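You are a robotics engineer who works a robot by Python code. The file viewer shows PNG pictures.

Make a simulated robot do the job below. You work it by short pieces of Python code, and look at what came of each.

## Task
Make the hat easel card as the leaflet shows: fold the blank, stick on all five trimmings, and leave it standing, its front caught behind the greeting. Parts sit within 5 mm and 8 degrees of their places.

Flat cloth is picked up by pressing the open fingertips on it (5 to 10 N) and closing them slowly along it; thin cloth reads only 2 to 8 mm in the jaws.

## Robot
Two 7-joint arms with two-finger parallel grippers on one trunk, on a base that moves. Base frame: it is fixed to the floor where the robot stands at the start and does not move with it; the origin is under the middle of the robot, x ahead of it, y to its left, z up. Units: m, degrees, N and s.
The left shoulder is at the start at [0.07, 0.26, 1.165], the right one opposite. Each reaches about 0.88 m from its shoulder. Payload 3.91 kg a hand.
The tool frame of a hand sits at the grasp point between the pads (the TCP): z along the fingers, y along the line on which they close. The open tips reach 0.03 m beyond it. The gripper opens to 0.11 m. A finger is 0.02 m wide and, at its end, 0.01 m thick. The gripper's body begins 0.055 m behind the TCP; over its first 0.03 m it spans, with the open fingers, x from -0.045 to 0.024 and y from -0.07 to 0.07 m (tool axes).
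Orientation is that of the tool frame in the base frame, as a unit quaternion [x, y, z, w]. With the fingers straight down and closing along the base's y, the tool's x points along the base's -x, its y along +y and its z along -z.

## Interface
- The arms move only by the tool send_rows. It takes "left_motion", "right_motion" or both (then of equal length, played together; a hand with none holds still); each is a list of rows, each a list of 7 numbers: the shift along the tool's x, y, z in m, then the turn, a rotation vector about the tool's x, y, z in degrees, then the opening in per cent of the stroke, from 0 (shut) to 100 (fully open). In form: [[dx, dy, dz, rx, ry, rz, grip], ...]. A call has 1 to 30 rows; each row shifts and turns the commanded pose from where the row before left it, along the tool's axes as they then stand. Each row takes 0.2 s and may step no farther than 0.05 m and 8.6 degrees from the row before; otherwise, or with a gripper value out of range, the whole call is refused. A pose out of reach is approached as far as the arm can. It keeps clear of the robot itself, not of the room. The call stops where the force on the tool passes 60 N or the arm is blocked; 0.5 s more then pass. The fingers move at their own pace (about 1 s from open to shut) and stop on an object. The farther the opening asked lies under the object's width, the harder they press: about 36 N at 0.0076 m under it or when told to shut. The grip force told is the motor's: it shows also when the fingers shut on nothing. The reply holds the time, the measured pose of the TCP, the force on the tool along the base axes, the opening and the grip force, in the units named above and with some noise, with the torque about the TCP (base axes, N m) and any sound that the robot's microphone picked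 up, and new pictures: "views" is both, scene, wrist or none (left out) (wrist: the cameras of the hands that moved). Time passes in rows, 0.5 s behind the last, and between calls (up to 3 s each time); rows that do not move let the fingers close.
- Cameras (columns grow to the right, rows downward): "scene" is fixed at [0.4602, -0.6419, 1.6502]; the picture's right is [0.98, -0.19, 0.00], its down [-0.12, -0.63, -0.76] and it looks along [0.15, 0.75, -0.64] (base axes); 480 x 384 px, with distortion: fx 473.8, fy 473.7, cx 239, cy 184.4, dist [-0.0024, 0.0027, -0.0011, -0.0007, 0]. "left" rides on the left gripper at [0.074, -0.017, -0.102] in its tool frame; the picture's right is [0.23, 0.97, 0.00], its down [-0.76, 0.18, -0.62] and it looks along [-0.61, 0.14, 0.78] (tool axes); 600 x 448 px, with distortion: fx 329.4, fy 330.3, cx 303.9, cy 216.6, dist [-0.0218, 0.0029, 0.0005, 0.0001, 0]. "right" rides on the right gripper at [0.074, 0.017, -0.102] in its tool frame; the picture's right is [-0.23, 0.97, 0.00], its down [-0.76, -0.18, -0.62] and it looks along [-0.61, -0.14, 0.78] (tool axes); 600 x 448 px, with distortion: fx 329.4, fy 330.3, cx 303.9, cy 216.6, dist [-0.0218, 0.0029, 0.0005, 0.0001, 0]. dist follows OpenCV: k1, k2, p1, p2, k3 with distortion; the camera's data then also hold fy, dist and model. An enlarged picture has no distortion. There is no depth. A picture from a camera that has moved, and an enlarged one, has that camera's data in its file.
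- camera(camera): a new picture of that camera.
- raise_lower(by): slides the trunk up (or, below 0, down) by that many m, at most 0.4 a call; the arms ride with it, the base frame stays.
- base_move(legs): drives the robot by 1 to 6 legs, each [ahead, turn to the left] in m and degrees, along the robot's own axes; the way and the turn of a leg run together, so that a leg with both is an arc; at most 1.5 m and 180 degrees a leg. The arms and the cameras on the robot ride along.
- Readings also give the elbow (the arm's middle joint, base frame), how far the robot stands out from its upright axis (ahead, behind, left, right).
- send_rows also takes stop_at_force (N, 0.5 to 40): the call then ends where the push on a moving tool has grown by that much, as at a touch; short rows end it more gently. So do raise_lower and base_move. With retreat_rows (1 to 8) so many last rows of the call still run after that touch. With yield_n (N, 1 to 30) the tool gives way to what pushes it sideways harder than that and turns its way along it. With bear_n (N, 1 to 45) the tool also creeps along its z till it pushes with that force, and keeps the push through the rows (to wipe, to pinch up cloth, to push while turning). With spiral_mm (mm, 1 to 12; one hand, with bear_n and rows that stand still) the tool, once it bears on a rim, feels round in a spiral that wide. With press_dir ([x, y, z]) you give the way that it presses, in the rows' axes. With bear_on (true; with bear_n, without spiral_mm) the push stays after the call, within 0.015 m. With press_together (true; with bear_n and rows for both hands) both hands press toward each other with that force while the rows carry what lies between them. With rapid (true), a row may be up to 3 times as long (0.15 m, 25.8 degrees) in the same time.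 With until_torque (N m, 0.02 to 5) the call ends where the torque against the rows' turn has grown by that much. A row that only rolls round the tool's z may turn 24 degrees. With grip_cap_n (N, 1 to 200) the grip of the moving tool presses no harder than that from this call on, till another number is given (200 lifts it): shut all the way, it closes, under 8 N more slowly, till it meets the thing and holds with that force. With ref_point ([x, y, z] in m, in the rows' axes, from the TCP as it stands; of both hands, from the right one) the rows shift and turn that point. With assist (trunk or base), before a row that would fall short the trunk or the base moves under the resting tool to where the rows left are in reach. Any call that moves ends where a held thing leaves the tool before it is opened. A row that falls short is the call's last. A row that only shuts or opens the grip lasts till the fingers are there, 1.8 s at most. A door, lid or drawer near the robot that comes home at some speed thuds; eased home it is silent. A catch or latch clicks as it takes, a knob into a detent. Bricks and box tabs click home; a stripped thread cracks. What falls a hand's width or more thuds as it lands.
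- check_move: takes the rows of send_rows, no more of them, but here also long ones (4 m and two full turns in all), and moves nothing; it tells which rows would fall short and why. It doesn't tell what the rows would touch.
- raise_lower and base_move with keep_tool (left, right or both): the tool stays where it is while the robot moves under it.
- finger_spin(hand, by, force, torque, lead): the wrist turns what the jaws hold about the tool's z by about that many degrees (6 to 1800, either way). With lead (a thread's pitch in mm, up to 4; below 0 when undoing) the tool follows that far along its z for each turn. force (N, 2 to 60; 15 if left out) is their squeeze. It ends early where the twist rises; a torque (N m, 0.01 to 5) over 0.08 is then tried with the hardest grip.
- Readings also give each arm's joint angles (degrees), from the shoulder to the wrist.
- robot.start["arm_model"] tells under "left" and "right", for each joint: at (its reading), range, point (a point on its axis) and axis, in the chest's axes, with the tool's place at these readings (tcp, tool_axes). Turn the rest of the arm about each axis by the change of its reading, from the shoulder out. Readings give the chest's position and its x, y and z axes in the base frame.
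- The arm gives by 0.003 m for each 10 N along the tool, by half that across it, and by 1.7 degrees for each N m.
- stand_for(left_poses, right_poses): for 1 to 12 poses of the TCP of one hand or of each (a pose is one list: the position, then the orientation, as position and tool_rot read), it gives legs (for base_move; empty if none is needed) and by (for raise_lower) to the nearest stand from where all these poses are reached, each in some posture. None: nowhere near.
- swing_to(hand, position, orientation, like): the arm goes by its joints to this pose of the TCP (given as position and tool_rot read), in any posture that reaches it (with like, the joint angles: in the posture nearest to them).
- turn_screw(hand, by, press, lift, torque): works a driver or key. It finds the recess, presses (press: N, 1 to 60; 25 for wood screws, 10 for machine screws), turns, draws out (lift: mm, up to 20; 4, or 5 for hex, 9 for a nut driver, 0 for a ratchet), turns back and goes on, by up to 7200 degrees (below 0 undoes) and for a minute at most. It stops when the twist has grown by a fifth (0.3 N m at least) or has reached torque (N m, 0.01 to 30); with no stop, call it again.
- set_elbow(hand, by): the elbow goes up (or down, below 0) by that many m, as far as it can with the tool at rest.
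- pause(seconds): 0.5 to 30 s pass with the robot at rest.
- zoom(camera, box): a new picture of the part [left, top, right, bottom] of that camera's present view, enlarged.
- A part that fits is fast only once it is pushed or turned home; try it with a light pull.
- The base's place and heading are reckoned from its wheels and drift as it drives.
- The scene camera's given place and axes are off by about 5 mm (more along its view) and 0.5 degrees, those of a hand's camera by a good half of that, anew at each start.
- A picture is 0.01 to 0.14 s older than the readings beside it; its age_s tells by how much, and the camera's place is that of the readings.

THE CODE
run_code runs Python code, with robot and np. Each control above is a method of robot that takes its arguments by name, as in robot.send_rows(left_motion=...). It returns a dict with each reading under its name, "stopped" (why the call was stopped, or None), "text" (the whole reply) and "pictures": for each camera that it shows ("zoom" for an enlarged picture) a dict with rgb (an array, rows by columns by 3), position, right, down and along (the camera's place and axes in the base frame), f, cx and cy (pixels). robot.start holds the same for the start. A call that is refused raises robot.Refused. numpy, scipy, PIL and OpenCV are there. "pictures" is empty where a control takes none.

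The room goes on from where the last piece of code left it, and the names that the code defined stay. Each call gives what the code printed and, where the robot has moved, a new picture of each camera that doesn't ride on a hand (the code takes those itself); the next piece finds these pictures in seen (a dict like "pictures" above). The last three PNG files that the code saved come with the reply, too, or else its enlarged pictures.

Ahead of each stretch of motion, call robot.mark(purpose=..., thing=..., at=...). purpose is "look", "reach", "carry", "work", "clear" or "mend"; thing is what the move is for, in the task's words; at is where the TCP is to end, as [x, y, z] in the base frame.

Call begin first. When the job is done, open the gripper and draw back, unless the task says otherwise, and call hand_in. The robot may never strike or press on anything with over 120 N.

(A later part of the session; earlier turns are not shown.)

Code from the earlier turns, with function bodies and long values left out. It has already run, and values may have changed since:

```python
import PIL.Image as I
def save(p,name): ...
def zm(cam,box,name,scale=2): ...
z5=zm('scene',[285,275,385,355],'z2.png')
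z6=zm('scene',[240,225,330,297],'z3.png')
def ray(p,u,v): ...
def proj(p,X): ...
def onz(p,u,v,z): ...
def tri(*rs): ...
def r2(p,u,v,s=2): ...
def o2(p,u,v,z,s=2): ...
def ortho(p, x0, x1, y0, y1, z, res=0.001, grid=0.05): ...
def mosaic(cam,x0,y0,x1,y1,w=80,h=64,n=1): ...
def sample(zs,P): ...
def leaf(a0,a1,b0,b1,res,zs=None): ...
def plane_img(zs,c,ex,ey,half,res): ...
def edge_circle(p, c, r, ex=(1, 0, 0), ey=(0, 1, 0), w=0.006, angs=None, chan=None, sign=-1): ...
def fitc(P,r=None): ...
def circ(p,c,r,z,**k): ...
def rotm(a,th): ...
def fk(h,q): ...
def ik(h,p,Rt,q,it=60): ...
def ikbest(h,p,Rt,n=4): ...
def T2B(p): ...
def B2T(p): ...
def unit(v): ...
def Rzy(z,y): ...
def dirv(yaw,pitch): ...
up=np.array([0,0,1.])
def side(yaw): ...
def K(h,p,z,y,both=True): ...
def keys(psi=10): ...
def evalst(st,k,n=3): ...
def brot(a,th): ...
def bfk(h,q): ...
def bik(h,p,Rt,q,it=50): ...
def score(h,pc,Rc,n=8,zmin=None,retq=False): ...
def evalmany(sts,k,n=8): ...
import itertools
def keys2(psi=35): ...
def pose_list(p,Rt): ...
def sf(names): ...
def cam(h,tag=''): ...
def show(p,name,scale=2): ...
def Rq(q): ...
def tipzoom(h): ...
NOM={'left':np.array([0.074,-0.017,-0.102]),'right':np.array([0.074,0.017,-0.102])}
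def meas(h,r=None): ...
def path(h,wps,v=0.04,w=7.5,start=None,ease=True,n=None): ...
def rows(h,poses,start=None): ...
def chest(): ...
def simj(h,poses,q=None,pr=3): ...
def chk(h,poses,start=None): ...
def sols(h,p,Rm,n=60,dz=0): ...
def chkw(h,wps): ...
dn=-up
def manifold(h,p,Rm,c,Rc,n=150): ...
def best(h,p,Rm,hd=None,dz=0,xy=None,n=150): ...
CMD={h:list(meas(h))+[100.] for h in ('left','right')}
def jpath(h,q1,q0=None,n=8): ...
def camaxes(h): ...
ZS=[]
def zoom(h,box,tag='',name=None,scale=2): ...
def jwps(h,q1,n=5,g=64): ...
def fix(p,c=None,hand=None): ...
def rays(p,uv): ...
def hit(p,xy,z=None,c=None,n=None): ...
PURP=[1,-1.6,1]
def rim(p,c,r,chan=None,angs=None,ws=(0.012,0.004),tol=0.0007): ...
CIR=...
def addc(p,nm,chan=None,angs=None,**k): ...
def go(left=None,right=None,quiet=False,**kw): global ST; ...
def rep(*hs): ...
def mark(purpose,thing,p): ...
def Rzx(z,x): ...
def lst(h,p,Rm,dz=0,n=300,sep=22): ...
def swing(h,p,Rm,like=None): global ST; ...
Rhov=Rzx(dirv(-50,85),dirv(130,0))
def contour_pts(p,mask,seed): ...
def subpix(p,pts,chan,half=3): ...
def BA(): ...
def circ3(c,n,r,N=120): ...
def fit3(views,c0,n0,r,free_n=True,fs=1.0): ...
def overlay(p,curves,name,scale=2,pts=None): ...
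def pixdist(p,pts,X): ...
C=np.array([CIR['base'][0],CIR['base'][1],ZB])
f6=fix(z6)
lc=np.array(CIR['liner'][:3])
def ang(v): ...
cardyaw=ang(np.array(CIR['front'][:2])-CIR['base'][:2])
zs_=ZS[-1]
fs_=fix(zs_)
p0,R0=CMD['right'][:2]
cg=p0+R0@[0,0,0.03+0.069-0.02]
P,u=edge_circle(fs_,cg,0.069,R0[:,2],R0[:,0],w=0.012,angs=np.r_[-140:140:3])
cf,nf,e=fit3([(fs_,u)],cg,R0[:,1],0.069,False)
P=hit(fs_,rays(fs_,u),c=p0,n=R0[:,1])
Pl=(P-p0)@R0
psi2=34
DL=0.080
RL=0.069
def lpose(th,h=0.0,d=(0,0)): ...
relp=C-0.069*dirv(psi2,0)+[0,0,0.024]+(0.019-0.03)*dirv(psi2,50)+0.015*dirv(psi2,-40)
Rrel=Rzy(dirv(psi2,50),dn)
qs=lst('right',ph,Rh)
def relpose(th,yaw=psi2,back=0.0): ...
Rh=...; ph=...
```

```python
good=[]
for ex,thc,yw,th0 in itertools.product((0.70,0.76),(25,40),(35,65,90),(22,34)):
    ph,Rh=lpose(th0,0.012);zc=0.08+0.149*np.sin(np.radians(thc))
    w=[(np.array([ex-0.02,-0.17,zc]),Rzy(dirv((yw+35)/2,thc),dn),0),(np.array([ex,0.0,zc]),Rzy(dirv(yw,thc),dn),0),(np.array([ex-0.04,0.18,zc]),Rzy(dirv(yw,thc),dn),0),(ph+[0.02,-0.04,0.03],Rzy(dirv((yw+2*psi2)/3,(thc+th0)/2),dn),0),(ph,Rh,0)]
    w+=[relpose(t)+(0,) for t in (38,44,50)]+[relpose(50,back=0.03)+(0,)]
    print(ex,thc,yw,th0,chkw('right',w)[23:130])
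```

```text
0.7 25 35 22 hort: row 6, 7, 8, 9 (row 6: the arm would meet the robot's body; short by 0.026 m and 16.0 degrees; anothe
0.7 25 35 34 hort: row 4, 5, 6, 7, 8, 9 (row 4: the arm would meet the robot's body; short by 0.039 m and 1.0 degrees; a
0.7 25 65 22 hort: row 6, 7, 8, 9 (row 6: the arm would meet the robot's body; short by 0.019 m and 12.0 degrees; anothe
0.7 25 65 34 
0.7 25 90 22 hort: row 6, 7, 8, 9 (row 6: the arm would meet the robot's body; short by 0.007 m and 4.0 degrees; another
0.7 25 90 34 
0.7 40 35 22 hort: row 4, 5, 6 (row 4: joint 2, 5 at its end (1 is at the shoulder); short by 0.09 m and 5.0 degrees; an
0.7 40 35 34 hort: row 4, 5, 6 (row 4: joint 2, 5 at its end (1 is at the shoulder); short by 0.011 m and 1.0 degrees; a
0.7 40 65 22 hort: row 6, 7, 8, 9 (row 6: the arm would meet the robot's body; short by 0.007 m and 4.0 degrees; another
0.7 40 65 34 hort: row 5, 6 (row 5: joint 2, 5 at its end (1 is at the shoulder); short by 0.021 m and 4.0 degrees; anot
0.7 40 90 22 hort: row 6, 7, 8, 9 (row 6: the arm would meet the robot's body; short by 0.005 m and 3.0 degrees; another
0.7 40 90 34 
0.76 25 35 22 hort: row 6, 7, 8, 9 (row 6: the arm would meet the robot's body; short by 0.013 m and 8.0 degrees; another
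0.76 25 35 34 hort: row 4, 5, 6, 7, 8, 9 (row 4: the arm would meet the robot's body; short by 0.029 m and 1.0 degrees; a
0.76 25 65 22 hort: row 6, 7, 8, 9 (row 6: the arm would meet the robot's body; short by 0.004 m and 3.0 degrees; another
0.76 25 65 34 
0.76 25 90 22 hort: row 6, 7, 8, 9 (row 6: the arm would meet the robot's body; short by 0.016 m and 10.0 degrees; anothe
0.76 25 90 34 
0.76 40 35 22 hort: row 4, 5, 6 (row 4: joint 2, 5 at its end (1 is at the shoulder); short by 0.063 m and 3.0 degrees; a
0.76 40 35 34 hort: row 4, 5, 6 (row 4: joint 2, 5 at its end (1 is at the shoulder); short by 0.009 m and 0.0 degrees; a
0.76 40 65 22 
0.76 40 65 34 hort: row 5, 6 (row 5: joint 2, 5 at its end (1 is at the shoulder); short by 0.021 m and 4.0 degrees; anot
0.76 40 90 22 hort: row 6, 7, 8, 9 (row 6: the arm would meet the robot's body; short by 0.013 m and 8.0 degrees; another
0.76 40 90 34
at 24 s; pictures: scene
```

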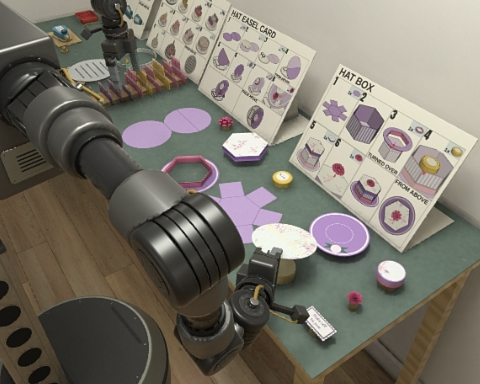

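```python
c,Rc=chest()
for nm,(p,Rm) in (('h28',lpose(28,0.012)),('h34',lpose(34,0.012)),('r38',relpose(38)),('r44',relpose(44)),('r50',relpose(50)),('r50y',relpose(50,44))):
    q,m,tab,body,E=manifold('right',p,Rm,c,Rc,600);print(nm);last=None
    for i in np.argsort(E[:,2]):
        if last is None or np.abs(q[i]-q[last]).max()>28: print('    ',q[i].round().astype(int),'m',round(m[i]),'tab %.3f body %.3f'%(tab[i],body[i]),E[i].round(2));last=i
```

```text
body 0.169 [0.59 0.05 0.2 ]
     [  56   -2 -107  107  -11  -86   13] m 21 tab 0.168 body 0.169 [0.6  0.01 0.2 ]
     [  57   -3 -117  107   25  -86  -15] m 20 tab 0.146 body 0.169 [0.6  0.02 0.2 ]
     [ 54  -8 -97 103 -69 -86  60] m 15 tab 0.168 body 0.169 [0.59 0.05 0.2 ]
     [  57   -3 -117  107   25  -86  -14] m 20 tab 0.146 body 0.169 [0.6  0.02 0.2 ]
     [  56   -2 -108  107  -10  -86   12] m 21 tab 0.168 body 0.169 [0.6  0.01 0.2 ]
     [  57   -3 -116  107   24  -86  -14] m 20 tab 0.147 body 0.169 [0.6  0.02 0.2 ]
     [ 54  -8 -97 103 -70 -86  61] m 14 tab 0.168 body 0.169 [0.59 0.05 0.2 ]
     [  57   -3 -116  107   24  -86  -13] m 20 tab 0.147 body 0.169 [0.6  0.02 0.2 ]
     [  56   -2 -108  107   -8  -86   10] m 21 tab 0.168 body 0.169 [0.6  0.01 0.2 ]
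     [  57   -3 -116  107   23  -86  -13] m 20 tab 0.147 body 0.169 [0.6  0.02 0.2 ]
     [  56   -2 -109  107   -7  -86   10] m 21 tab 0.167 body 0.169 [0.6  0.01 0.2 ]
     [  57   -3 -116  107   22  -86  -12] m 20 tab 0.148 body 0.169 [0.6  0.01 0.2 ]
     [  56   -2 -109  107   -6  -86    9] m 21 tab 0.167 body 0.169 [0.6  0.01 0.2 ]
     [ 54  -8 -97 103 -72 -86  63] m 12 tab 0.168 body 0.169 [0.58 0.05 0.2 ]
     [  56   -2 -111  107    3  -86    2] m 21 tab 0.160 body 0.169 [0.6  0.01 0.2 ]
     [ 54  -8 -97 102 -72 -86  63] m 12 tab 0.168 body 0.169 [0.58 0.05 0.2 ]
     [  56   -2 -112  107    7  -86   -1] m 21 tab 0.158 body 0.169 [0.6  0.01 0.2 ]
     [ 54  -8 -97 102 -72 -86  63] m 12 tab 0.168 body 0.169 [0.58 0.05 0.2 ]
r44
     [   8  -16  -70  101   77  -61 -130] m 7 tab 0.177 body 0.133 [0.34 0.08 0.07]
     [  42   -8 -109  100   84  -86  -85] m 0 tab 0.135 body 0.168 [0.53 0.04 0.14]
     [ 44   0 -89 106 -27 -87   6] m 23 tab 0.147 body 0.168 [ 0.55 -0.    0.15]
     [  45   -3 -108  104   53  -87  -55] m 20 tab 0.138 body 0.168 [0.55 0.01 0.15]
     [ 44   0 -90 106 -23 -87   3] m 23 tab 0.147 body 0.168 [ 0.55 -0.    0.15]
     [  45   -3 -107  104   52  -87  -54] m 20 tab 0.138 body 0.168 [0.55 0.01 0.15]
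     [ 44   0 -92 106 -15 -87  -3] m 23 tab 0.147 body 0.168 [ 0.56 -0.01  0.15]
     [  45   -3 -107  104   51  -87  -53] m 20 tab 0.138 body 0.168 [0.55 0.01 0.15]
     [ 44  -1 -86 105 -39 -87  16] m 22 tab 0.148 body 0.168 [0.55 0.   0.15]
     [ 44   1 -93 107 -11 -87  -6] m 24 tab 0.148 body 0.168 [ 0.56 -0.01  0.15]
     [ 44  -1 -86 105 -40 -87  17] m 22 tab 0.148 body 0.168 [0.55 0.01 0.15]
     [ 44   1 -93 107 -10 -87  -7] m 24 tab 0.148 body 0.168 [ 0.56 -0.01  0.15]
     [ 44  -1 -86 105 -41 -87  17] m 22 tab 0.148 body 0.168 [0.55 0.01 0.15]
     [ 44   1 -94 107  -6 -87  -9] m 24 tab 0.148 body 0.168 [ 0.56 -0.01  0.15]
     [ 43  -2 -85 105 -45 -87  20] m 21 tab 0.148 body 0.168 [0.55 0.01 0.15]
     [  45   -2 -106  105   45  -87  -48] m 21 tab 0.139 body 0.168 [0.55 0.01 0.15]
     [ 43  -2 -85 105 -46 -87  21] m 21 tab 0.148 body 0.168 [0.55 0.01 0.15]
     [ 45   1 -96 107   1 -87 -15] m 24 tab 0.148 body 0.168 [ 0.56 -0.01  0.15]
     [  45   -2 -106  105   43  -87  -47] m 21 tab 0.140 body 0.168 [0.55 0.01 0.15]
     [ 43  -2 -84 105 -47 -87  22] m 21 tab 0.148 body 0.168 [0.55 0.01 0.15]
     [  45   -2 -106  105   43  -87  -47] m 21 tab 0.140 body 0.168 [0.55 0.01 0.15]
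     [ 43  -2 -84 105 -47 -87  22] m 21 tab 0.148 body 0.168 [0.55 0.01 0.15]
     [ 45   1 -96 107   3 -87 -16] m 24 tab 0.148 body 0.168 [ 0.56 -0.01  0.15]
     [  45   -2 -106  105   42  -87  -46] m 21 tab 0.140 body 0.168 [0.55 0.01 0.15]
     [ 43  -2 -84 105 -47 -87  22] m 21 tab 0.148 body 0.168 [0.55 0.01 0.15]
     [  45   -2 -106  105   41  -87  -45] m 21 tab 0.140 body 0.168 [0.55 0.01 0.15]
     [ 45   1 -97 107   6 -87 -19] m 24 tab 0.148 body 0.168 [ 0.56 -0.01  0.15]
     [  45   -2 -105  105   41  -87  -45] m 21 tab 0.140 body 0.168 [0.55 0.01 0.15]
     [ 45   1 -97 107   7 -87 -19] m 24 tab 0.149 body 0.168 [ 0.56 -0.01  0.15]
     [  45   -1 -105  105   39  -87  -44] m 22 tab 0.141 body 0.168 [0.55 0.   0.15]
     [ 43  -2 -84 105 -49 -87  24] m 21 tab 0.149 body 0.168 [0.55 0.01 0.15]
     [  45   -1 -105  105   39  -87  -43] m 22 tab 0.141 body 0.168 [0.55 0.   0.15]
     [ 45   1 -98 107  10 -87 -21] m 24 tab 0.149 body 0.168 [ 0.56 -0.01  0.15]
     [  45   -1 -105  105   38  -87  -43] m 22 tab 0.141 body 0.168 [0.55 0.   0.15]
     [ 43  -3 -84 104 -50 -87  25] m 20 tab 0.149 body 0.168 [0.55 0.01 0.15]
     [  45   -1 -104  106   35  -87  -40] m 22 tab 0.142 body 0.168 [0.55 0.   0.15]
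     [ 43  -3 -83 104 -54 -87  28] m 20 tab 0.149 body 0.168 [0.55 0.02 0.15]
     [ 45  -8 -82 100 -82 -86  55] m 2 tab 0.162 body 0.168 [0.55 0.05 0.16]
     [  71  -18 -112  100  -83  -66   96] m 1 tab 0.177 body 0.150 [0.6  0.12 0.3 ]
r50
     [ 32  -3 -73 104 -35 -89  -5] m 20 tab 0.109 body 0.171 [0.5  0.01 0.11]
     [ 34  -1 -81 106  -6 -89 -25] m 22 tab 0.110 body 0.171 [ 0.51 -0.    0.11]
     [ 32  -6 -66 102 -62 -90  16] m 17 tab 0.112 body 0.171 [0.5  0.03 0.11]
     [ 34  -1 -82 106   0 -89 -30] m 22 tab 0.111 body 0.171 [ 0.51 -0.    0.11]
     [ 32  -7 -65 101 -67 -90  19] m 16 tab 0.113 body 0.171 [0.49 0.03 0.11]
     [ 34  -1 -83 106   1 -89 -30] m 22 tab 0.111 body 0.171 [ 0.51 -0.    0.11]
     [ 32  -7 -65 101 -68 -90  20] m 16 tab 0.114 body 0.171 [0.49 0.03 0.11]
     [ 35  -1 -83 106   3 -89 -32] m 22 tab 0.111 body 0.171 [ 0.51 -0.    0.11]
     [ 32  -8 -64 101 -70 -90  22] m 14 tab 0.114 body 0.171 [0.49 0.04 0.11]
     [ 35  -1 -84 106   6 -89 -34] m 22 tab 0.112 body 0.171 [ 0.51 -0.    0.11]
     [ 32  -8 -64 101 -72 -90  23] m 12 tab 0.115 body 0.171 [0.49 0.04 0.11]
     [ 35  -1 -85 105   8 -89 -35] m 22 tab 0.112 body 0.171 [ 0.51 -0.    0.11]
     [ 32  -8 -64 100 -73 -90  24] m 11 tab 0.115 body 0.171 [0.49 0.04 0.11]
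     [ 35  -1 -85 105  10 -89 -36] m 22 tab 0.112 body 0.171 [ 0.51 -0.    0.11]
     [ 32  -8 -64 100 -73 -90  25] m 11 tab 0.115 body 0.171 [0.49 0.04 0.11]
     [ 35  -1 -86 105  12 -89 -38] m 22 tab 0.113 body 0.171 [ 0.51 -0.    0.11]
     [ 32  -8 -64 100 -75 -90  26] m 9 tab 0.116 body 0.171 [0.49 0.04 0.11]
     [ 35  -1 -86 105  14 -89 -39] m 22 tab 0.113 body 0.171 [ 0.51 -0.    0.11]
     [ 32  -9 -63 100 -77 -90  28] m 7 tab 0.116 body 0.171 [0.49 0.04 0.11]
     [ 35  -1 -87 105  15 -89 -40] m 22 tab 0.113 body 0.171 [ 0.51 -0.    0.11]
     [ 32  -9 -63 100 -77 -90  28] m 7 tab 0.116 body 0.171 [0.49 0.04 0.11]
     [ 35  -1 -87 105  15 -89 -40] m 22 tab 0.113 body 0.171 [ 0.51 -0.    0.11]
     [ 32  -9 -63  99 -79 -90  29] m 5 tab 0.117 body 0.171 [0.49 0.05 0.11]
     [ 36  -1 -87 105  17 -89 -42] m 22 tab 0.114 body 0.171 [ 0.51 -0.    0.11]
     [ 32  -9 -63  99 -81 -91  31] m 3 tab 0.118 body 0.171 [0.49 0.05 0.11]
     [ 36  -1 -88 105  21 -89 -44] m 22 tab 0.114 body 0.171 [ 0.51 -0.    0.11]
     [ 32 -10 -63  99 -82 -91  31] m 2 tab 0.118 body 0.171 [0.49 0.05 0.11]
     [ 36  -1 -89 105  21 -89 -45] m 22 tab 0.115 body 0.171 [ 0.51 -0.    0.11]
     [ 38  -4 -96 103  50 -89 -65] m 19 tab 0.121 body 0.171 [0.52 0.02 0.12]
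     [  39   -8 -101  100   78  -90  -88] m 6 tab 0.129 body 0.171 [0.52 0.04 0.13]
     [  68  -16 -104   99  -84  -62   88] m 0 tab 0.186 body 0.168 [0.61 0.1  0.28]
r50y
     [  14  -14  -70  102   75  -76 -133] m 9 tab 0.159 body 0.142 [0.38 0.06 0.07]
     [  22   -6  -79  104   58  -81 -103] m 17 tab 0.116 body 0.164 [0.43 0.02 0.08]
     [   4  -21  -59  102   74  -69 -149] m 2 tab 0.183 body 0.127 [0.32 0.1  0.08]
     [ 24  -3 -79 106  39 -83 -84] m 20 tab 0.105 body 0.175 [0.45 0.   0.08]
     [ 26   0 -75 107  11 -83 -59] m 23 tab 0.100 body 0.180 [ 0.46 -0.01  0.08]
     [ 27   0 -70 107 -17 -83 -35] m 23 tab 0.099 body 0.180 [ 0.47 -0.01  0.09]
     [ 31  -2 -66 105 -48 -82  -7] m 21 tab 0.105 body 0.180 [ 0.49 -0.    0.1 ]
     [ 38  -4 -70 103 -70 -79  22] m 14 tab 0.132 body 0.180 [0.53 0.02 0.13]
     [ 56  -6 -89 102 -74 -69  50] m 10 tab 0.183 body 0.180 [0.6  0.04 0.21]
     [  81  -16 -118  104  -58  -54   76] m 7 tab 0.183 body 0.174 [0.63 0.1  0.35]
at 24 s; pictures: none, as the robot has not moved
```

```python
ex,thc,yw,th0=0.70,25,65,34
ph,Rh=lpose(th0,0.010);zc=0.08+0.149*np.sin(np.radians(thc))
w=[(np.array([ex-0.02,-0.17,zc]),Rzy(dirv((yw+35)/2,thc),dn),0),(np.array([ex,0.0,zc]),Rzy(dirv(yw,thc),dn),0),(np.array([ex-0.04,0.18,zc]),Rzy(dirv(yw,thc),dn),0),(ph+[0.02,-0.04,0.03],Rzy(dirv((yw+2*psi2)/3,(thc+th0)/2),dn),0),(ph,Rh,0)]
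pR=path('right',w,v=0.036,w=4)
tail=[lpose(th0,0)+(0,)]+[relpose(t)+(0,) for t in (46,)]+[relpose(46,back=0.03)+(0,)]
hov2=C+[-0.03,0.10,0.27]
pL=path('left',[(hov2,Rhov,100)],v=0.015)
a=chk('right',pR+tail);b=chk('left',pL);print(len(pR),len(pL),a,b)
if a.startswith('every') and b.startswith('every'):
    mark('carry','liner',ph)
    go(left=pL,right=pR)
    pl4=cam('left','liner');show(pl4,'left.png');show(cam('right','liner'),'right.png')
```

```text
27 7 every row is in reach every row is in reach
left p [0.6001 0.5018 0.2625] err mm [ 0.2  0.8 -0.1] deg [ 0.1 -0.   0.2] F [-0.1  0.2 -0.6] gap 0.11 grip 0.1 
   q [122.8, 43.1, -114.5, 127.9, -70.0, 15.6, 116.9] elbow [0.46 0.72 0.58]
right p [0.5867 0.3702 0.0853] err mm [ 1.4  0.5 -1. ] deg [ 0.1 -0.3  0.2] F [ 0.4 -0.4  0.3] gap 0.0 grip 35.9 
   q [65.3, -11.5, -130.7, 106.4, 73.5, -91.3, -45.2] elbow [0.61 0.07 0.25]
["left joints allow a turn about the tool's z of: [290.0, -50.0]", "right joints allow a turn about the tool's z of: [220.0, -230.0]"]
at 31 s; pictures: scene, left.png, right.png
```

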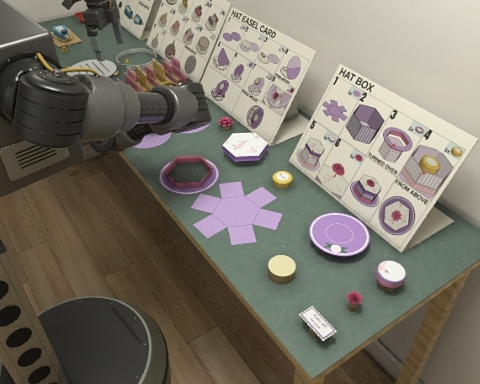

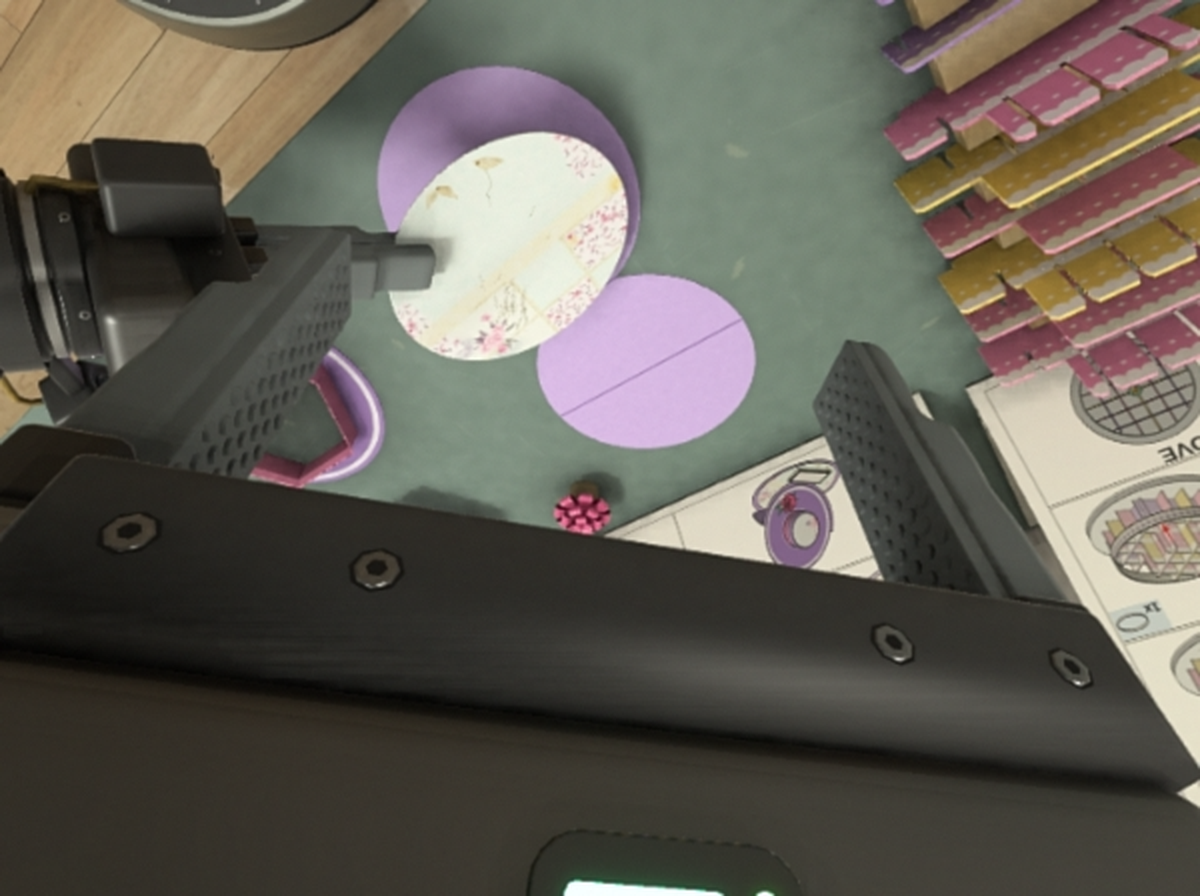

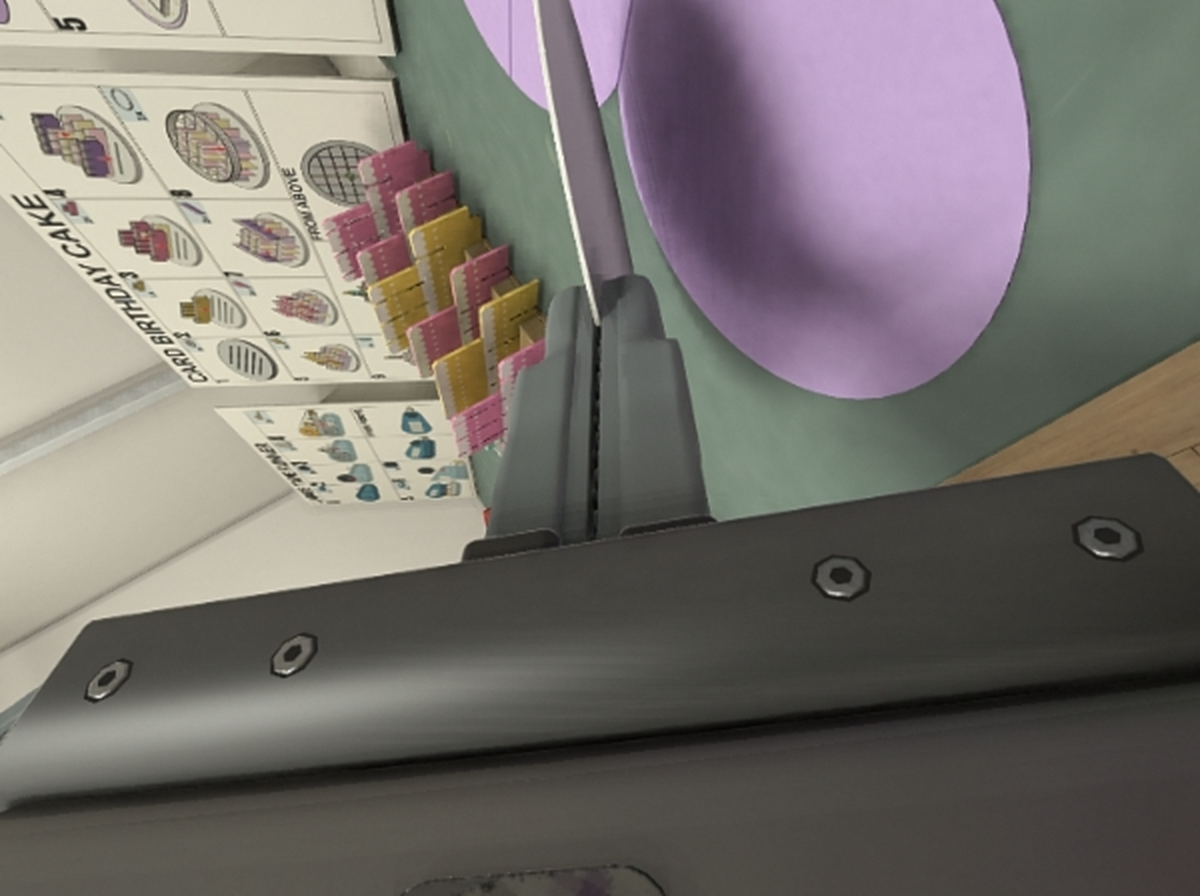

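```python
def tool_from(p):
    h=p['hand'];f=fix(p,np.zeros(6));Rt=np.stack([f['right'],f['down'],f['along']],1)@camaxes(h).T;return f['position']-Rt@NOM[h],Rt
za=zoom('left',[180,25,380,230],'liner');zl=zoom('left',[180,55,330,185],'liner')
zr=zoom('right',[300,0,530,210],'liner')
addc(za,'base',PURP,angs=np.r_[60:225:2],ws=(0.005,0.003));addc(za,'front',PURP,angs=np.r_[-130:140:3],ws=(0.005,0.003));addc(zr,'base',PURP,angs=np.r_[60:250:2],ws=(0.005,0.003))
BA()
def meas_disc(z,c0,Rm,r,angs,chan=None,w=0.006,sign=-1):
    f=fix(z);c=np.array(c0);n=Rm[:,1]
    for ww in (w,0.0025):
        P,u=edge_circle(f,c,r,Rm[:,2],Rm[:,0],w=ww,angs=angs,chan=chan,sign=sign)
        c,n2,e=fit3([(f,u)],c,n,r,False,0.5)
    c2,n2,e2=fit3([(f,u)],c,n,r,True,0.5)
    return c,e,c2,n2,e2,u
p0,R0=tool_from(zr);print('tool',p0-CMD['right'][0])
cl,e,c2,n2,e2,u=meas_disc(zl,p0+R0@[-0.001,0,0.08],R0,CIR['liner'][3],np.r_[-150:150:3],[0,1,0])
print('in hand',R0.T@(cl-p0),e,R0.T@(c2-p0),R0.T@n2,e2)
far=cl+CIR['liner'][3]*R0[:,2];print('flat centre would be',far-CIR['liner'][3]*unit([*R0[:2,2],0]),'base',CIR['base'])
overlay(fix(zl),[circ3(cl,R0[:,1],CIR['liner'][3]),circ3(CIR['base'][:3],up,CIR['base'][3])],'a.png')
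```

```text
left liner base 83 [0.6297 0.4003 0.0757] 0.03
left liner front 90 [0.7731 0.397  0.0756] 0.09
right liner base 94 [0.6291 0.3992 0.075 ] 0.03
left [0.6 1.8 0.2] [0.11 0.06 0.14]
right [0.2 1.8 3.8] [-0.06 -0.06 -0.02]
scene [ 1.3 -2.   0.2] [-0.14  0.1   0.33]
base [ 0.63    0.4008 -0.0079  0.0757] +- [0.5 0.4 0.7 0.1]
front [ 0.7739  0.3974 -0.0079  0.0758] +- [0.6 0.5 0.7 0.1]
liner [ 0.6303 -0.2674  0.0197  0.069 ] +- [0.6 0.8 0.6 0.1]
brim [ 0.8001 -0.2683  0.0197  0.07  ] +- [0.7 0.8 0.7 0.2]
finger [0.0099 0.0561 0.0301] cost 64.7
   scene  base [-0.  0. -0.] 0.13
   scene  front [0. 0. 0.] 0.15
   left high base [ 0.5  1.3 -0.1] 0.04
   left high front [ 0.5  1.2 -0. ] 0.06
   scene  liner [ 0. -0. -0.] 0.04
   right stand liner [-1.2  0.4 -0.1] 0.08
   right high liner [ 1.6 -0.1  0.1] 0.01
   scene  brim [-0.  0.  0.] 0.1
   right stand brim [-1.4  0.3 -0. ] 0.14
   right high brim [ 2.  -0.2  0.1] 0.02
   left hover base [-0.4 -0.4  0.2] 0.07
   left hover front [-0.2 -0.5  0.2] 0.1
   right preliner liner [ 0.1 -0.3 -0.1] 0.12
   left liner base [-0.1 -0.5 -0.1] 0.03
   left liner front [-0.4 -0.4 -0.1] 0.09
   right liner base [-0.5 -0.9 -0.5] 0.03
tool [-0.0015  0.0004  0.0007]
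in hand [0.0029 0.0004 0.0797] [0.17 2.47] [0.0028 0.0003 0.0796] [-0.0018  1.      0.0005] [0.1  2.39]
flat centre would be [0.6304 0.3982 0.0038] base [np.float64(0.630037855703054), np.float64(0.4007691472711054), np.float64(-0.00792146636278727), np.float64(0.07574572831848123)]
at 31 s; pictures: a.png
```

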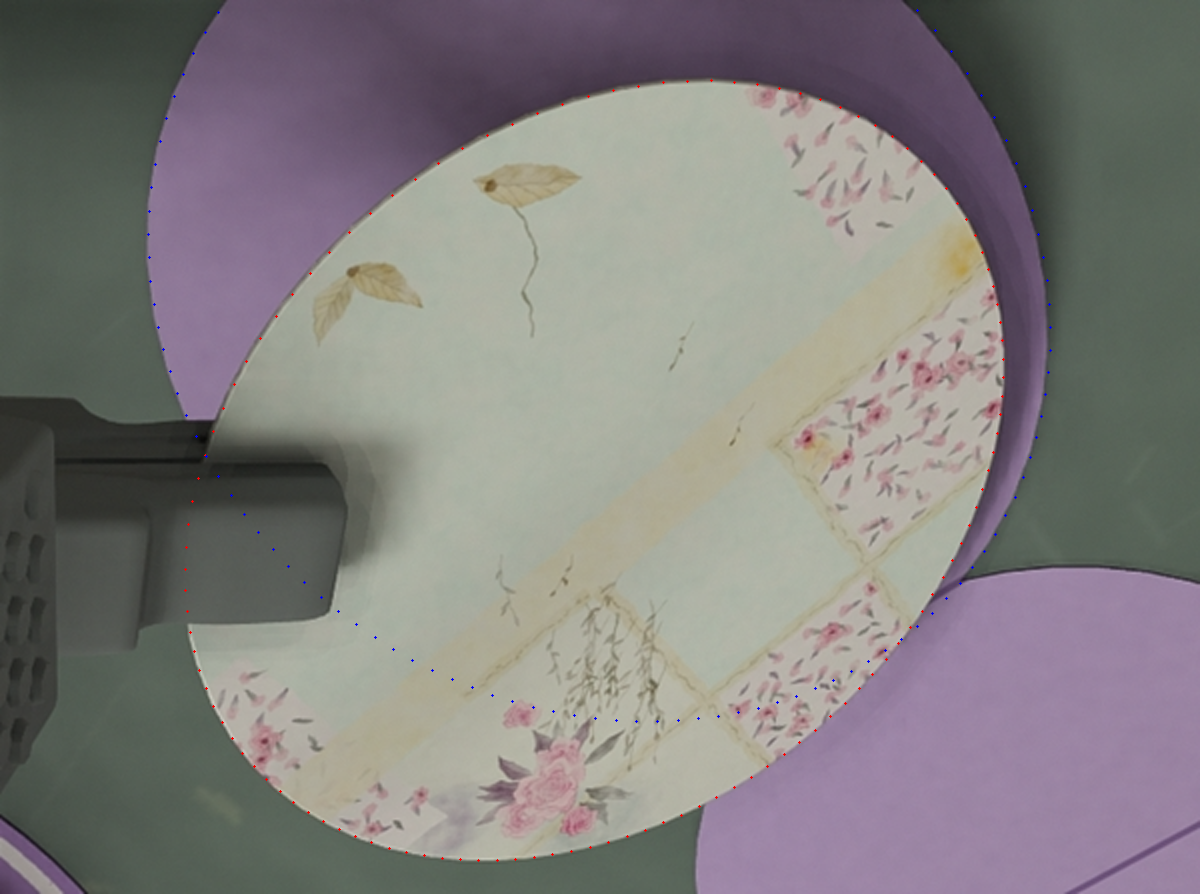

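```python
C=np.array(CIR['base'][:3]);ZB=C[2]
p1=CMD['right'][0]+[-0.0006,0.0021,-0.0101];R1=CMD['right'][1]
d2=dirv(psi2,0);N0=p1+R1@[0,0,0.0107];a0=np.radians(34);F=N0+0.138*(np.cos(a0)*d2-np.sin(a0)*up)
print('F',F,ZB)
GAP=0.024
def lay(al,th,back=0,upz=0):
    a=np.radians(al);Rm=Rzy(dirv(psi2,th),dn);N=F+0.138*(-np.cos(a)*d2+np.sin(a)*up)
    return (N-Rm@[0,GAP/2,0.0107]-back*d2+[0,0,upz],Rm,GAP/0.11*100)
seq=[(CMD['right'][0]*(1-u)+p1*u,R1,0) for u in (0.45,0.8,1.0,1.0)]+[(p1,R1,10),lay(29.0,34),lay(29.0,34),lay(29.0,34)]
us=np.array([.05,.14,.25,.37,.5,.63,.75,.86,.95,1])
seq+=[lay(29+(10.2-29)*u,34+14*u) for u in us]
out=[lay(10.2,48,b,z) for b,z in ((0.004,0),(0.01,0),(0.017,0),(0.025,0.003),(0.04,0.015))]
print(chk('right',seq+out),seq[5][0]-p1)
mark('carry','liner',seq[-1][0])
if chk('right',seq+out).startswith('every'):
    go(right=seq)
    zl2=zoom('left',[180,25,340,175],'lay','left.png');zr2=zoom('right',[200,0,520,240],'lay','right.png')
```

```text
F [ 0.6869  0.4407 -0.007 ] -0.00792146636278727
every row is in reach [ 0.0003  0.0002 -0.0003]
right p [0.5754 0.3659 0.0338] err mm [-0.4  0.2  0.3] deg [-0.1  0.1  0.2] F [ 0.8 -0.2  0.3] gap 0.0243 grip 0.0 
   q [38.0, -3.6, -98.6, 102.2, 54.0, -86.7, -66.9] elbow [0.51 0.01 0.12]
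["right joints allow a turn about the tool's z of: [270.0, -220.0]"]
at 36 s; pictures: scene, left.png, right.png
```

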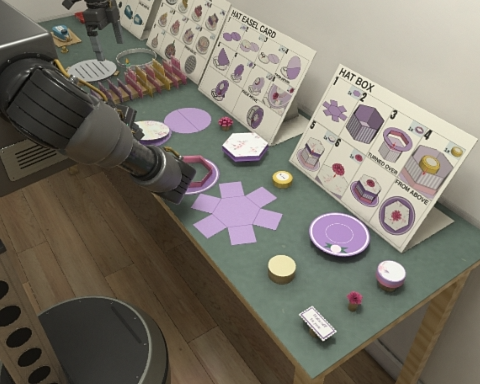

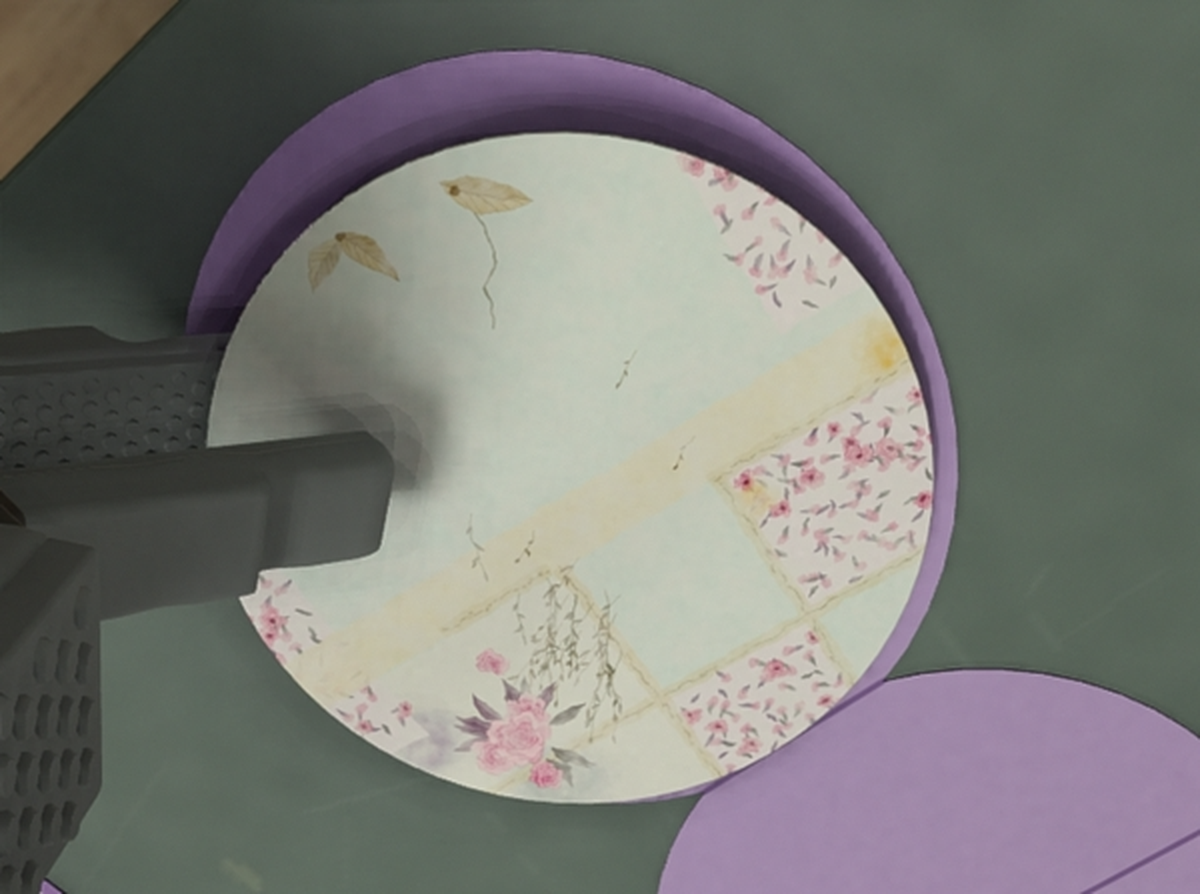

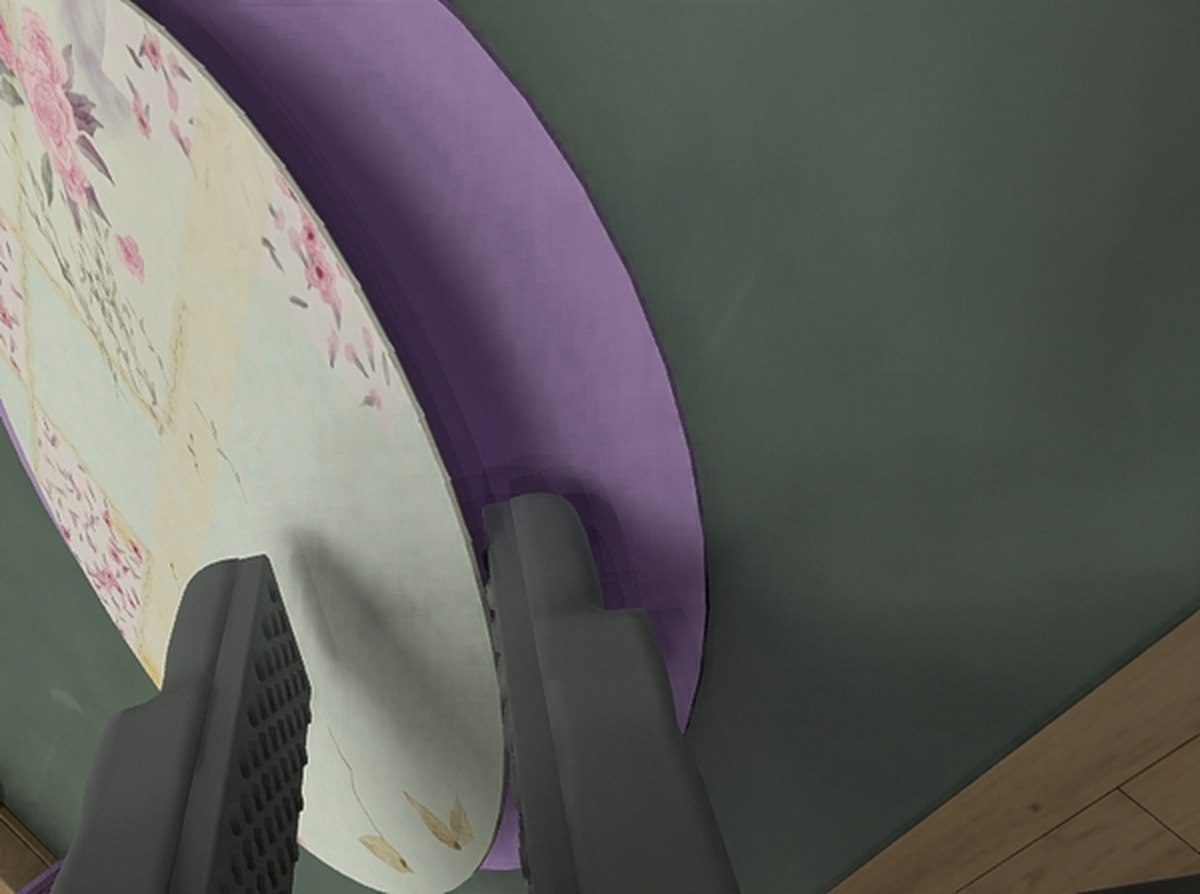

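```python
Rl=Rzy(dirv(psi2,10.2),dn)
cl,e,c2,n2,e2,u=meas_disc(zl2,F+0.069*(-dirv(psi2,10.2)),Rl,CIR['liner'][3],np.r_[-130:150:3],[0,1,0])
u_,qb,eb=rim(zl2,CIR['base'][:3],CIR['base'][3],PURP,np.r_[50:200:2],ws=(0.004,0.002))
print(cl,e,c2,n2,e2,'base',qb,eb)
n2=n2*np.sign(n2[2]);dd=unit([n2[0],n2[1],0]);tilt=np.arccos(n2[2]);far=c2+0.069*(np.cos(tilt)*dd-np.sin(tilt)*up)
print('tilt',np.degrees(tilt),'dir',ang(dd),'far',far,'lands',far-0.069*dd,'offset mm',((far-0.069*dd)[:2]-qb[:2])*1000)
```

```text
[0.6334 0.4014 0.0029] [0.11 0.86] [0.6332 0.4015 0.0033] [-0.1454 -0.0935 -0.9849] [0.1 0.7] base [0.63   0.4003 0.0757] 0.0016867054251495928
tilt 9.957978850879757 dir 32.74392287493382 far [ 0.6903  0.4383 -0.0086] lands [ 0.6323  0.401  -0.0086] offset mm [2.2683 0.6303]
at 36 s; pictures: none, as the robot has not moved
```

```python
def landing(name=None,al=10.2):
    z=zoom('left',[180,25,340,175],'lay',name);Rl=Rzy(dirv(psi2,al),dn)
    cl,e,c2,n2,e2,u=meas_disc(z,F+0.069*(-dirv(psi2,al)),Rl,CIR['liner'][3],np.r_[-130:150:3],[0,1,0])
    u_,qb,eb=rim(z,CIR['base'][:3],CIR['base'][3],PURP,np.r_[50:200:2],ws=(0.004,0.002))
    n2=n2*np.sign(n2[2]);dd=unit([n2[0],n2[1],0]);tilt=np.arccos(n2[2]);far=c2+0.069*(np.cos(tilt)*dd-np.sin(tilt)*up)
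    print('tilt %.1f dir %.1f'%(np.degrees(tilt),ang(dd)),'far',far,'base',qb,'offset mm',(((far-0.069*dd)[:2]-qb[:2])*1000).round(1),e2);return c2,n2,far,dd
c2,n2,far,dd=landing('left.png')
```

```text
tilt 9.9 dir 32.7 far [ 0.6903  0.4383 -0.0086] base [0.63   0.4003 0.0757] offset mm [2.3 0.6] [0.1  0.67]
at 36 s; pictures: left.png
```

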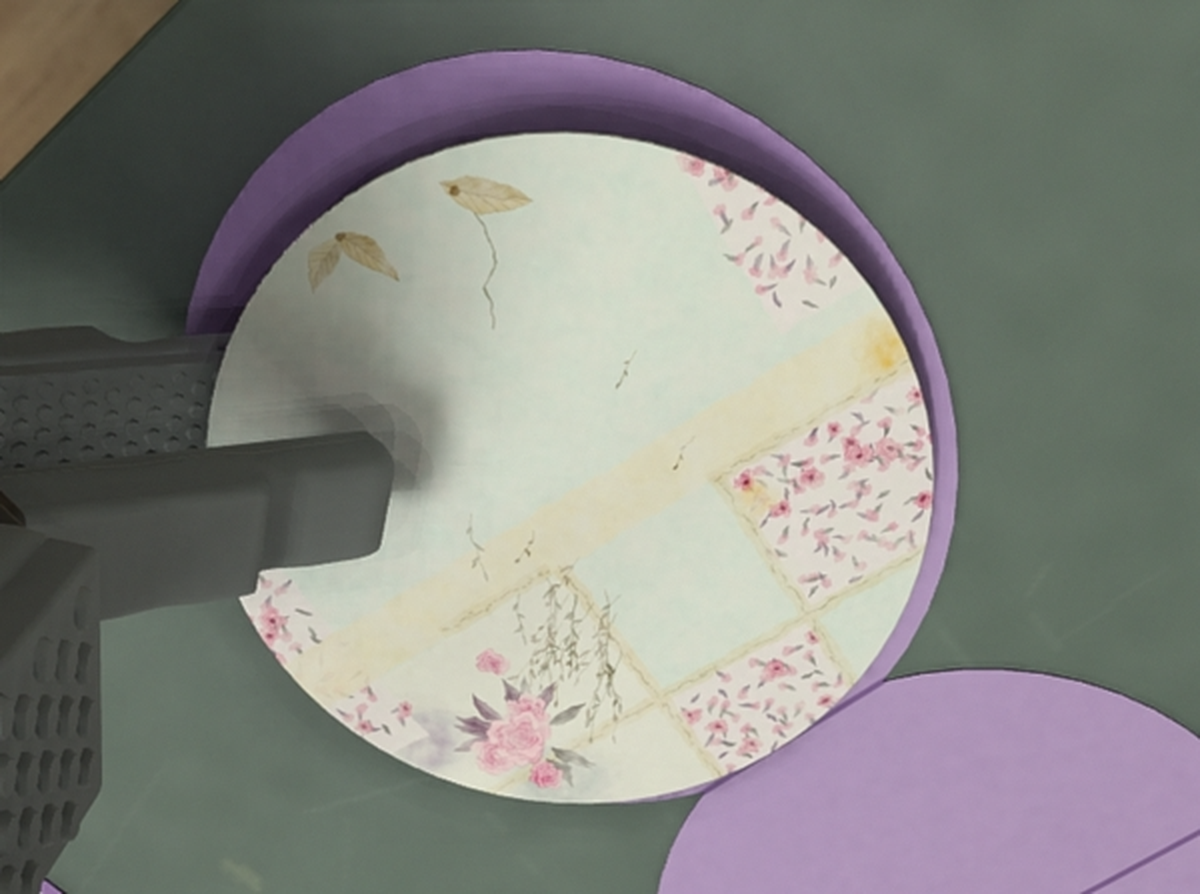

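```python
mark('clear','liner',out[-1][0])
go(right=[lay(10.2,48,0.002,0.001),lay(10.2,48,0.004,0.002)])
c2,n2,far,dd=landing('left.png',9.5)
```

```text
right p [0.5731 0.363  0.0364] err mm [ 0.7 -0.6  0.9] deg [0.1 0.1 0.1] F [ 0.1 -0.9 -0.2] gap 0.0243 grip 0.1 
   q [39.6, -3.5, -100.7, 103.2, 55.0, -87.8, -65.4] elbow [0.53 0.02 0.13]
["right joints allow a turn about the tool's z of: [260.0, -210.0]"]
tilt 9.1 dir 35.5 far [ 0.6885  0.4412 -0.0085] base [0.63   0.4004 0.0757] offset mm [2.3 0.8] [0.13 0.52]
at 37 s; pictures: scene, left.png
```

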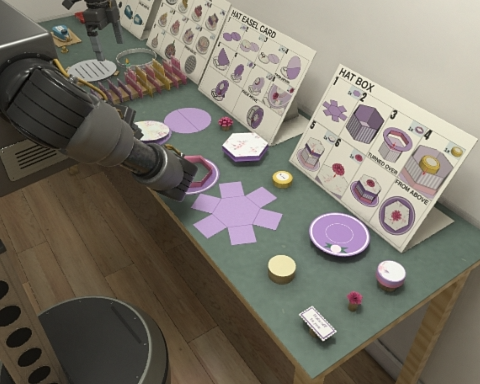

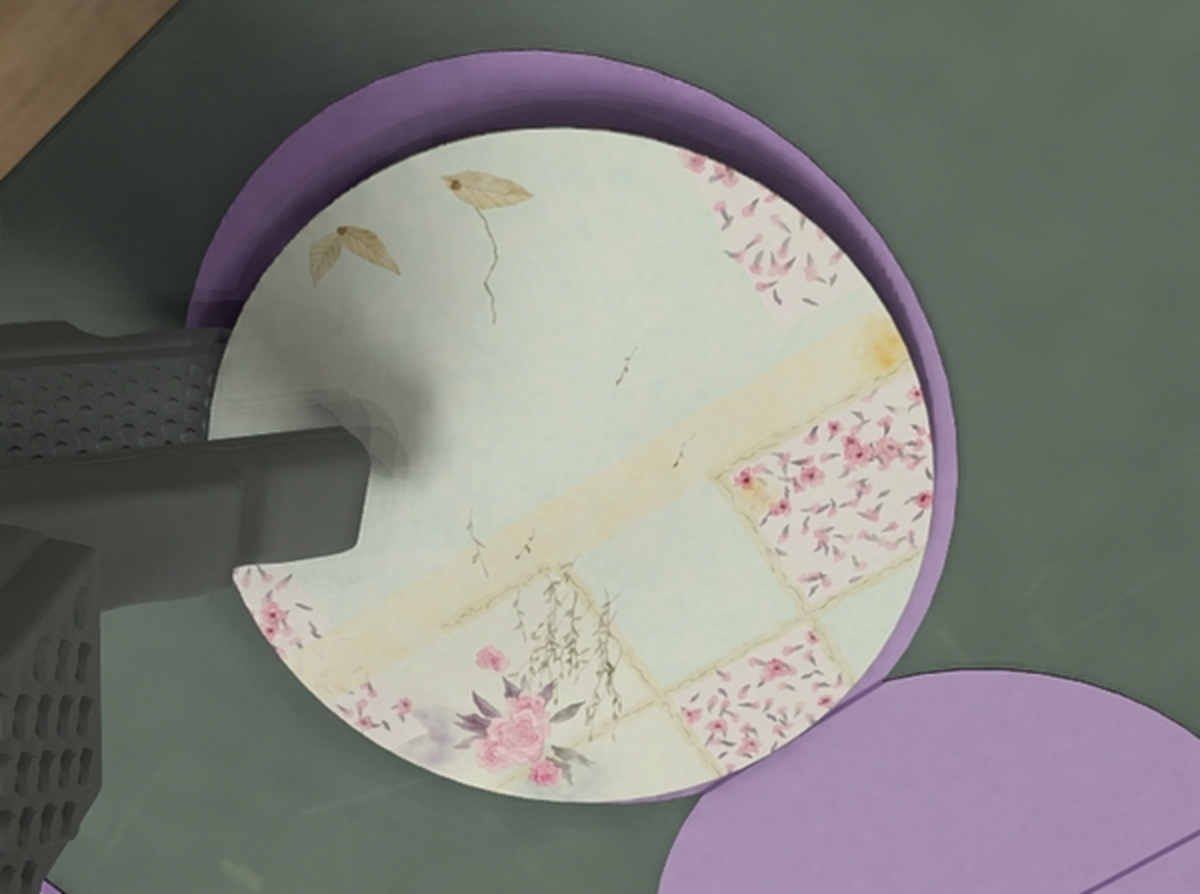

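```python
seq=[lay(10.2,48,0.008,0.001),lay(10.2,48,0.013,0.0005),lay(10.2,48,0.019,0.001),lay(10.2,48,0.028,0.006)]
pcl=seq[-1][0]+[-0.02,-0.05,0.045]
seq+=path('right',[(pcl,Rzy(dirv(45,48),dn),35)],start=seq[-1],v=0.02)
print(chk('right',seq));mark('clear','liner',pcl)
go(right=seq)
def liner_on_base(box=[180,25,340,175],name='left.png',zc=None):
    z=zoom('left',box,'flat',name)
    u_,qb,eb=rim(z,CIR['base'][:3],CIR['base'][3],PURP,np.r_[30:330:3],ws=(0.004,0.002))
    u_,ql,el=rim(z,[qb[0],qb[1],ZB+0.0008],0.069,[-0.5,1.2,-0.5],ws=(0.005,0.002))
    print('base',qb,round(eb,2),'liner',ql,round(el,2),'offset mm',((ql-qb)[:2]*1000).round(1));return z,qb,ql
zf,qb,ql=liner_on_base()
f5=fix(z5)
for z in (0.023,0.025,0.027):
    G=np.array([o2(f5,*uv,z) for uv in [(262,309),(479,538),(368,615),(151,378)]]);print(z,G.mean(0),np.linalg.norm(G-np.roll(G,1,0),axis=1),ang(G[0]-G[1]+G[3]-G[2])-90)
```

```text
every row is in reach
right p [0.5324 0.3009 0.0855] err mm [-0.1  0.8  1. ] deg [ 0.1  0.1 -0.2] F [-0.1  0.3  1.3] gap 0.0412 grip 0.1 
   q [54.7, 3.6, -116.0, 126.0, 58.2, -94.5, -57.6] elbow [ 0.6  -0.03  0.19]
["right joints allow a turn about the tool's z of: [230.0, -120.0]"]
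base [0.6299 0.4002 0.0756] 0.01 liner [0.6328 0.4022 0.0687] 0.01 offset mm [2.9 2. ]
0.023 [ 0.5952 -0.4219  0.023 ] [0.03   0.0656 0.0299 0.0661] -0.36084419881552776
0.025 [ 0.5942 -0.4228  0.025 ] [0.0299 0.0654 0.0298 0.0659] -0.3608441988155988
0.027 [ 0.5931 -0.4237  0.027 ] [0.0298 0.0653 0.0297 0.0657] -0.36084419881562724
at 39 s; pictures: scene, left.png
```

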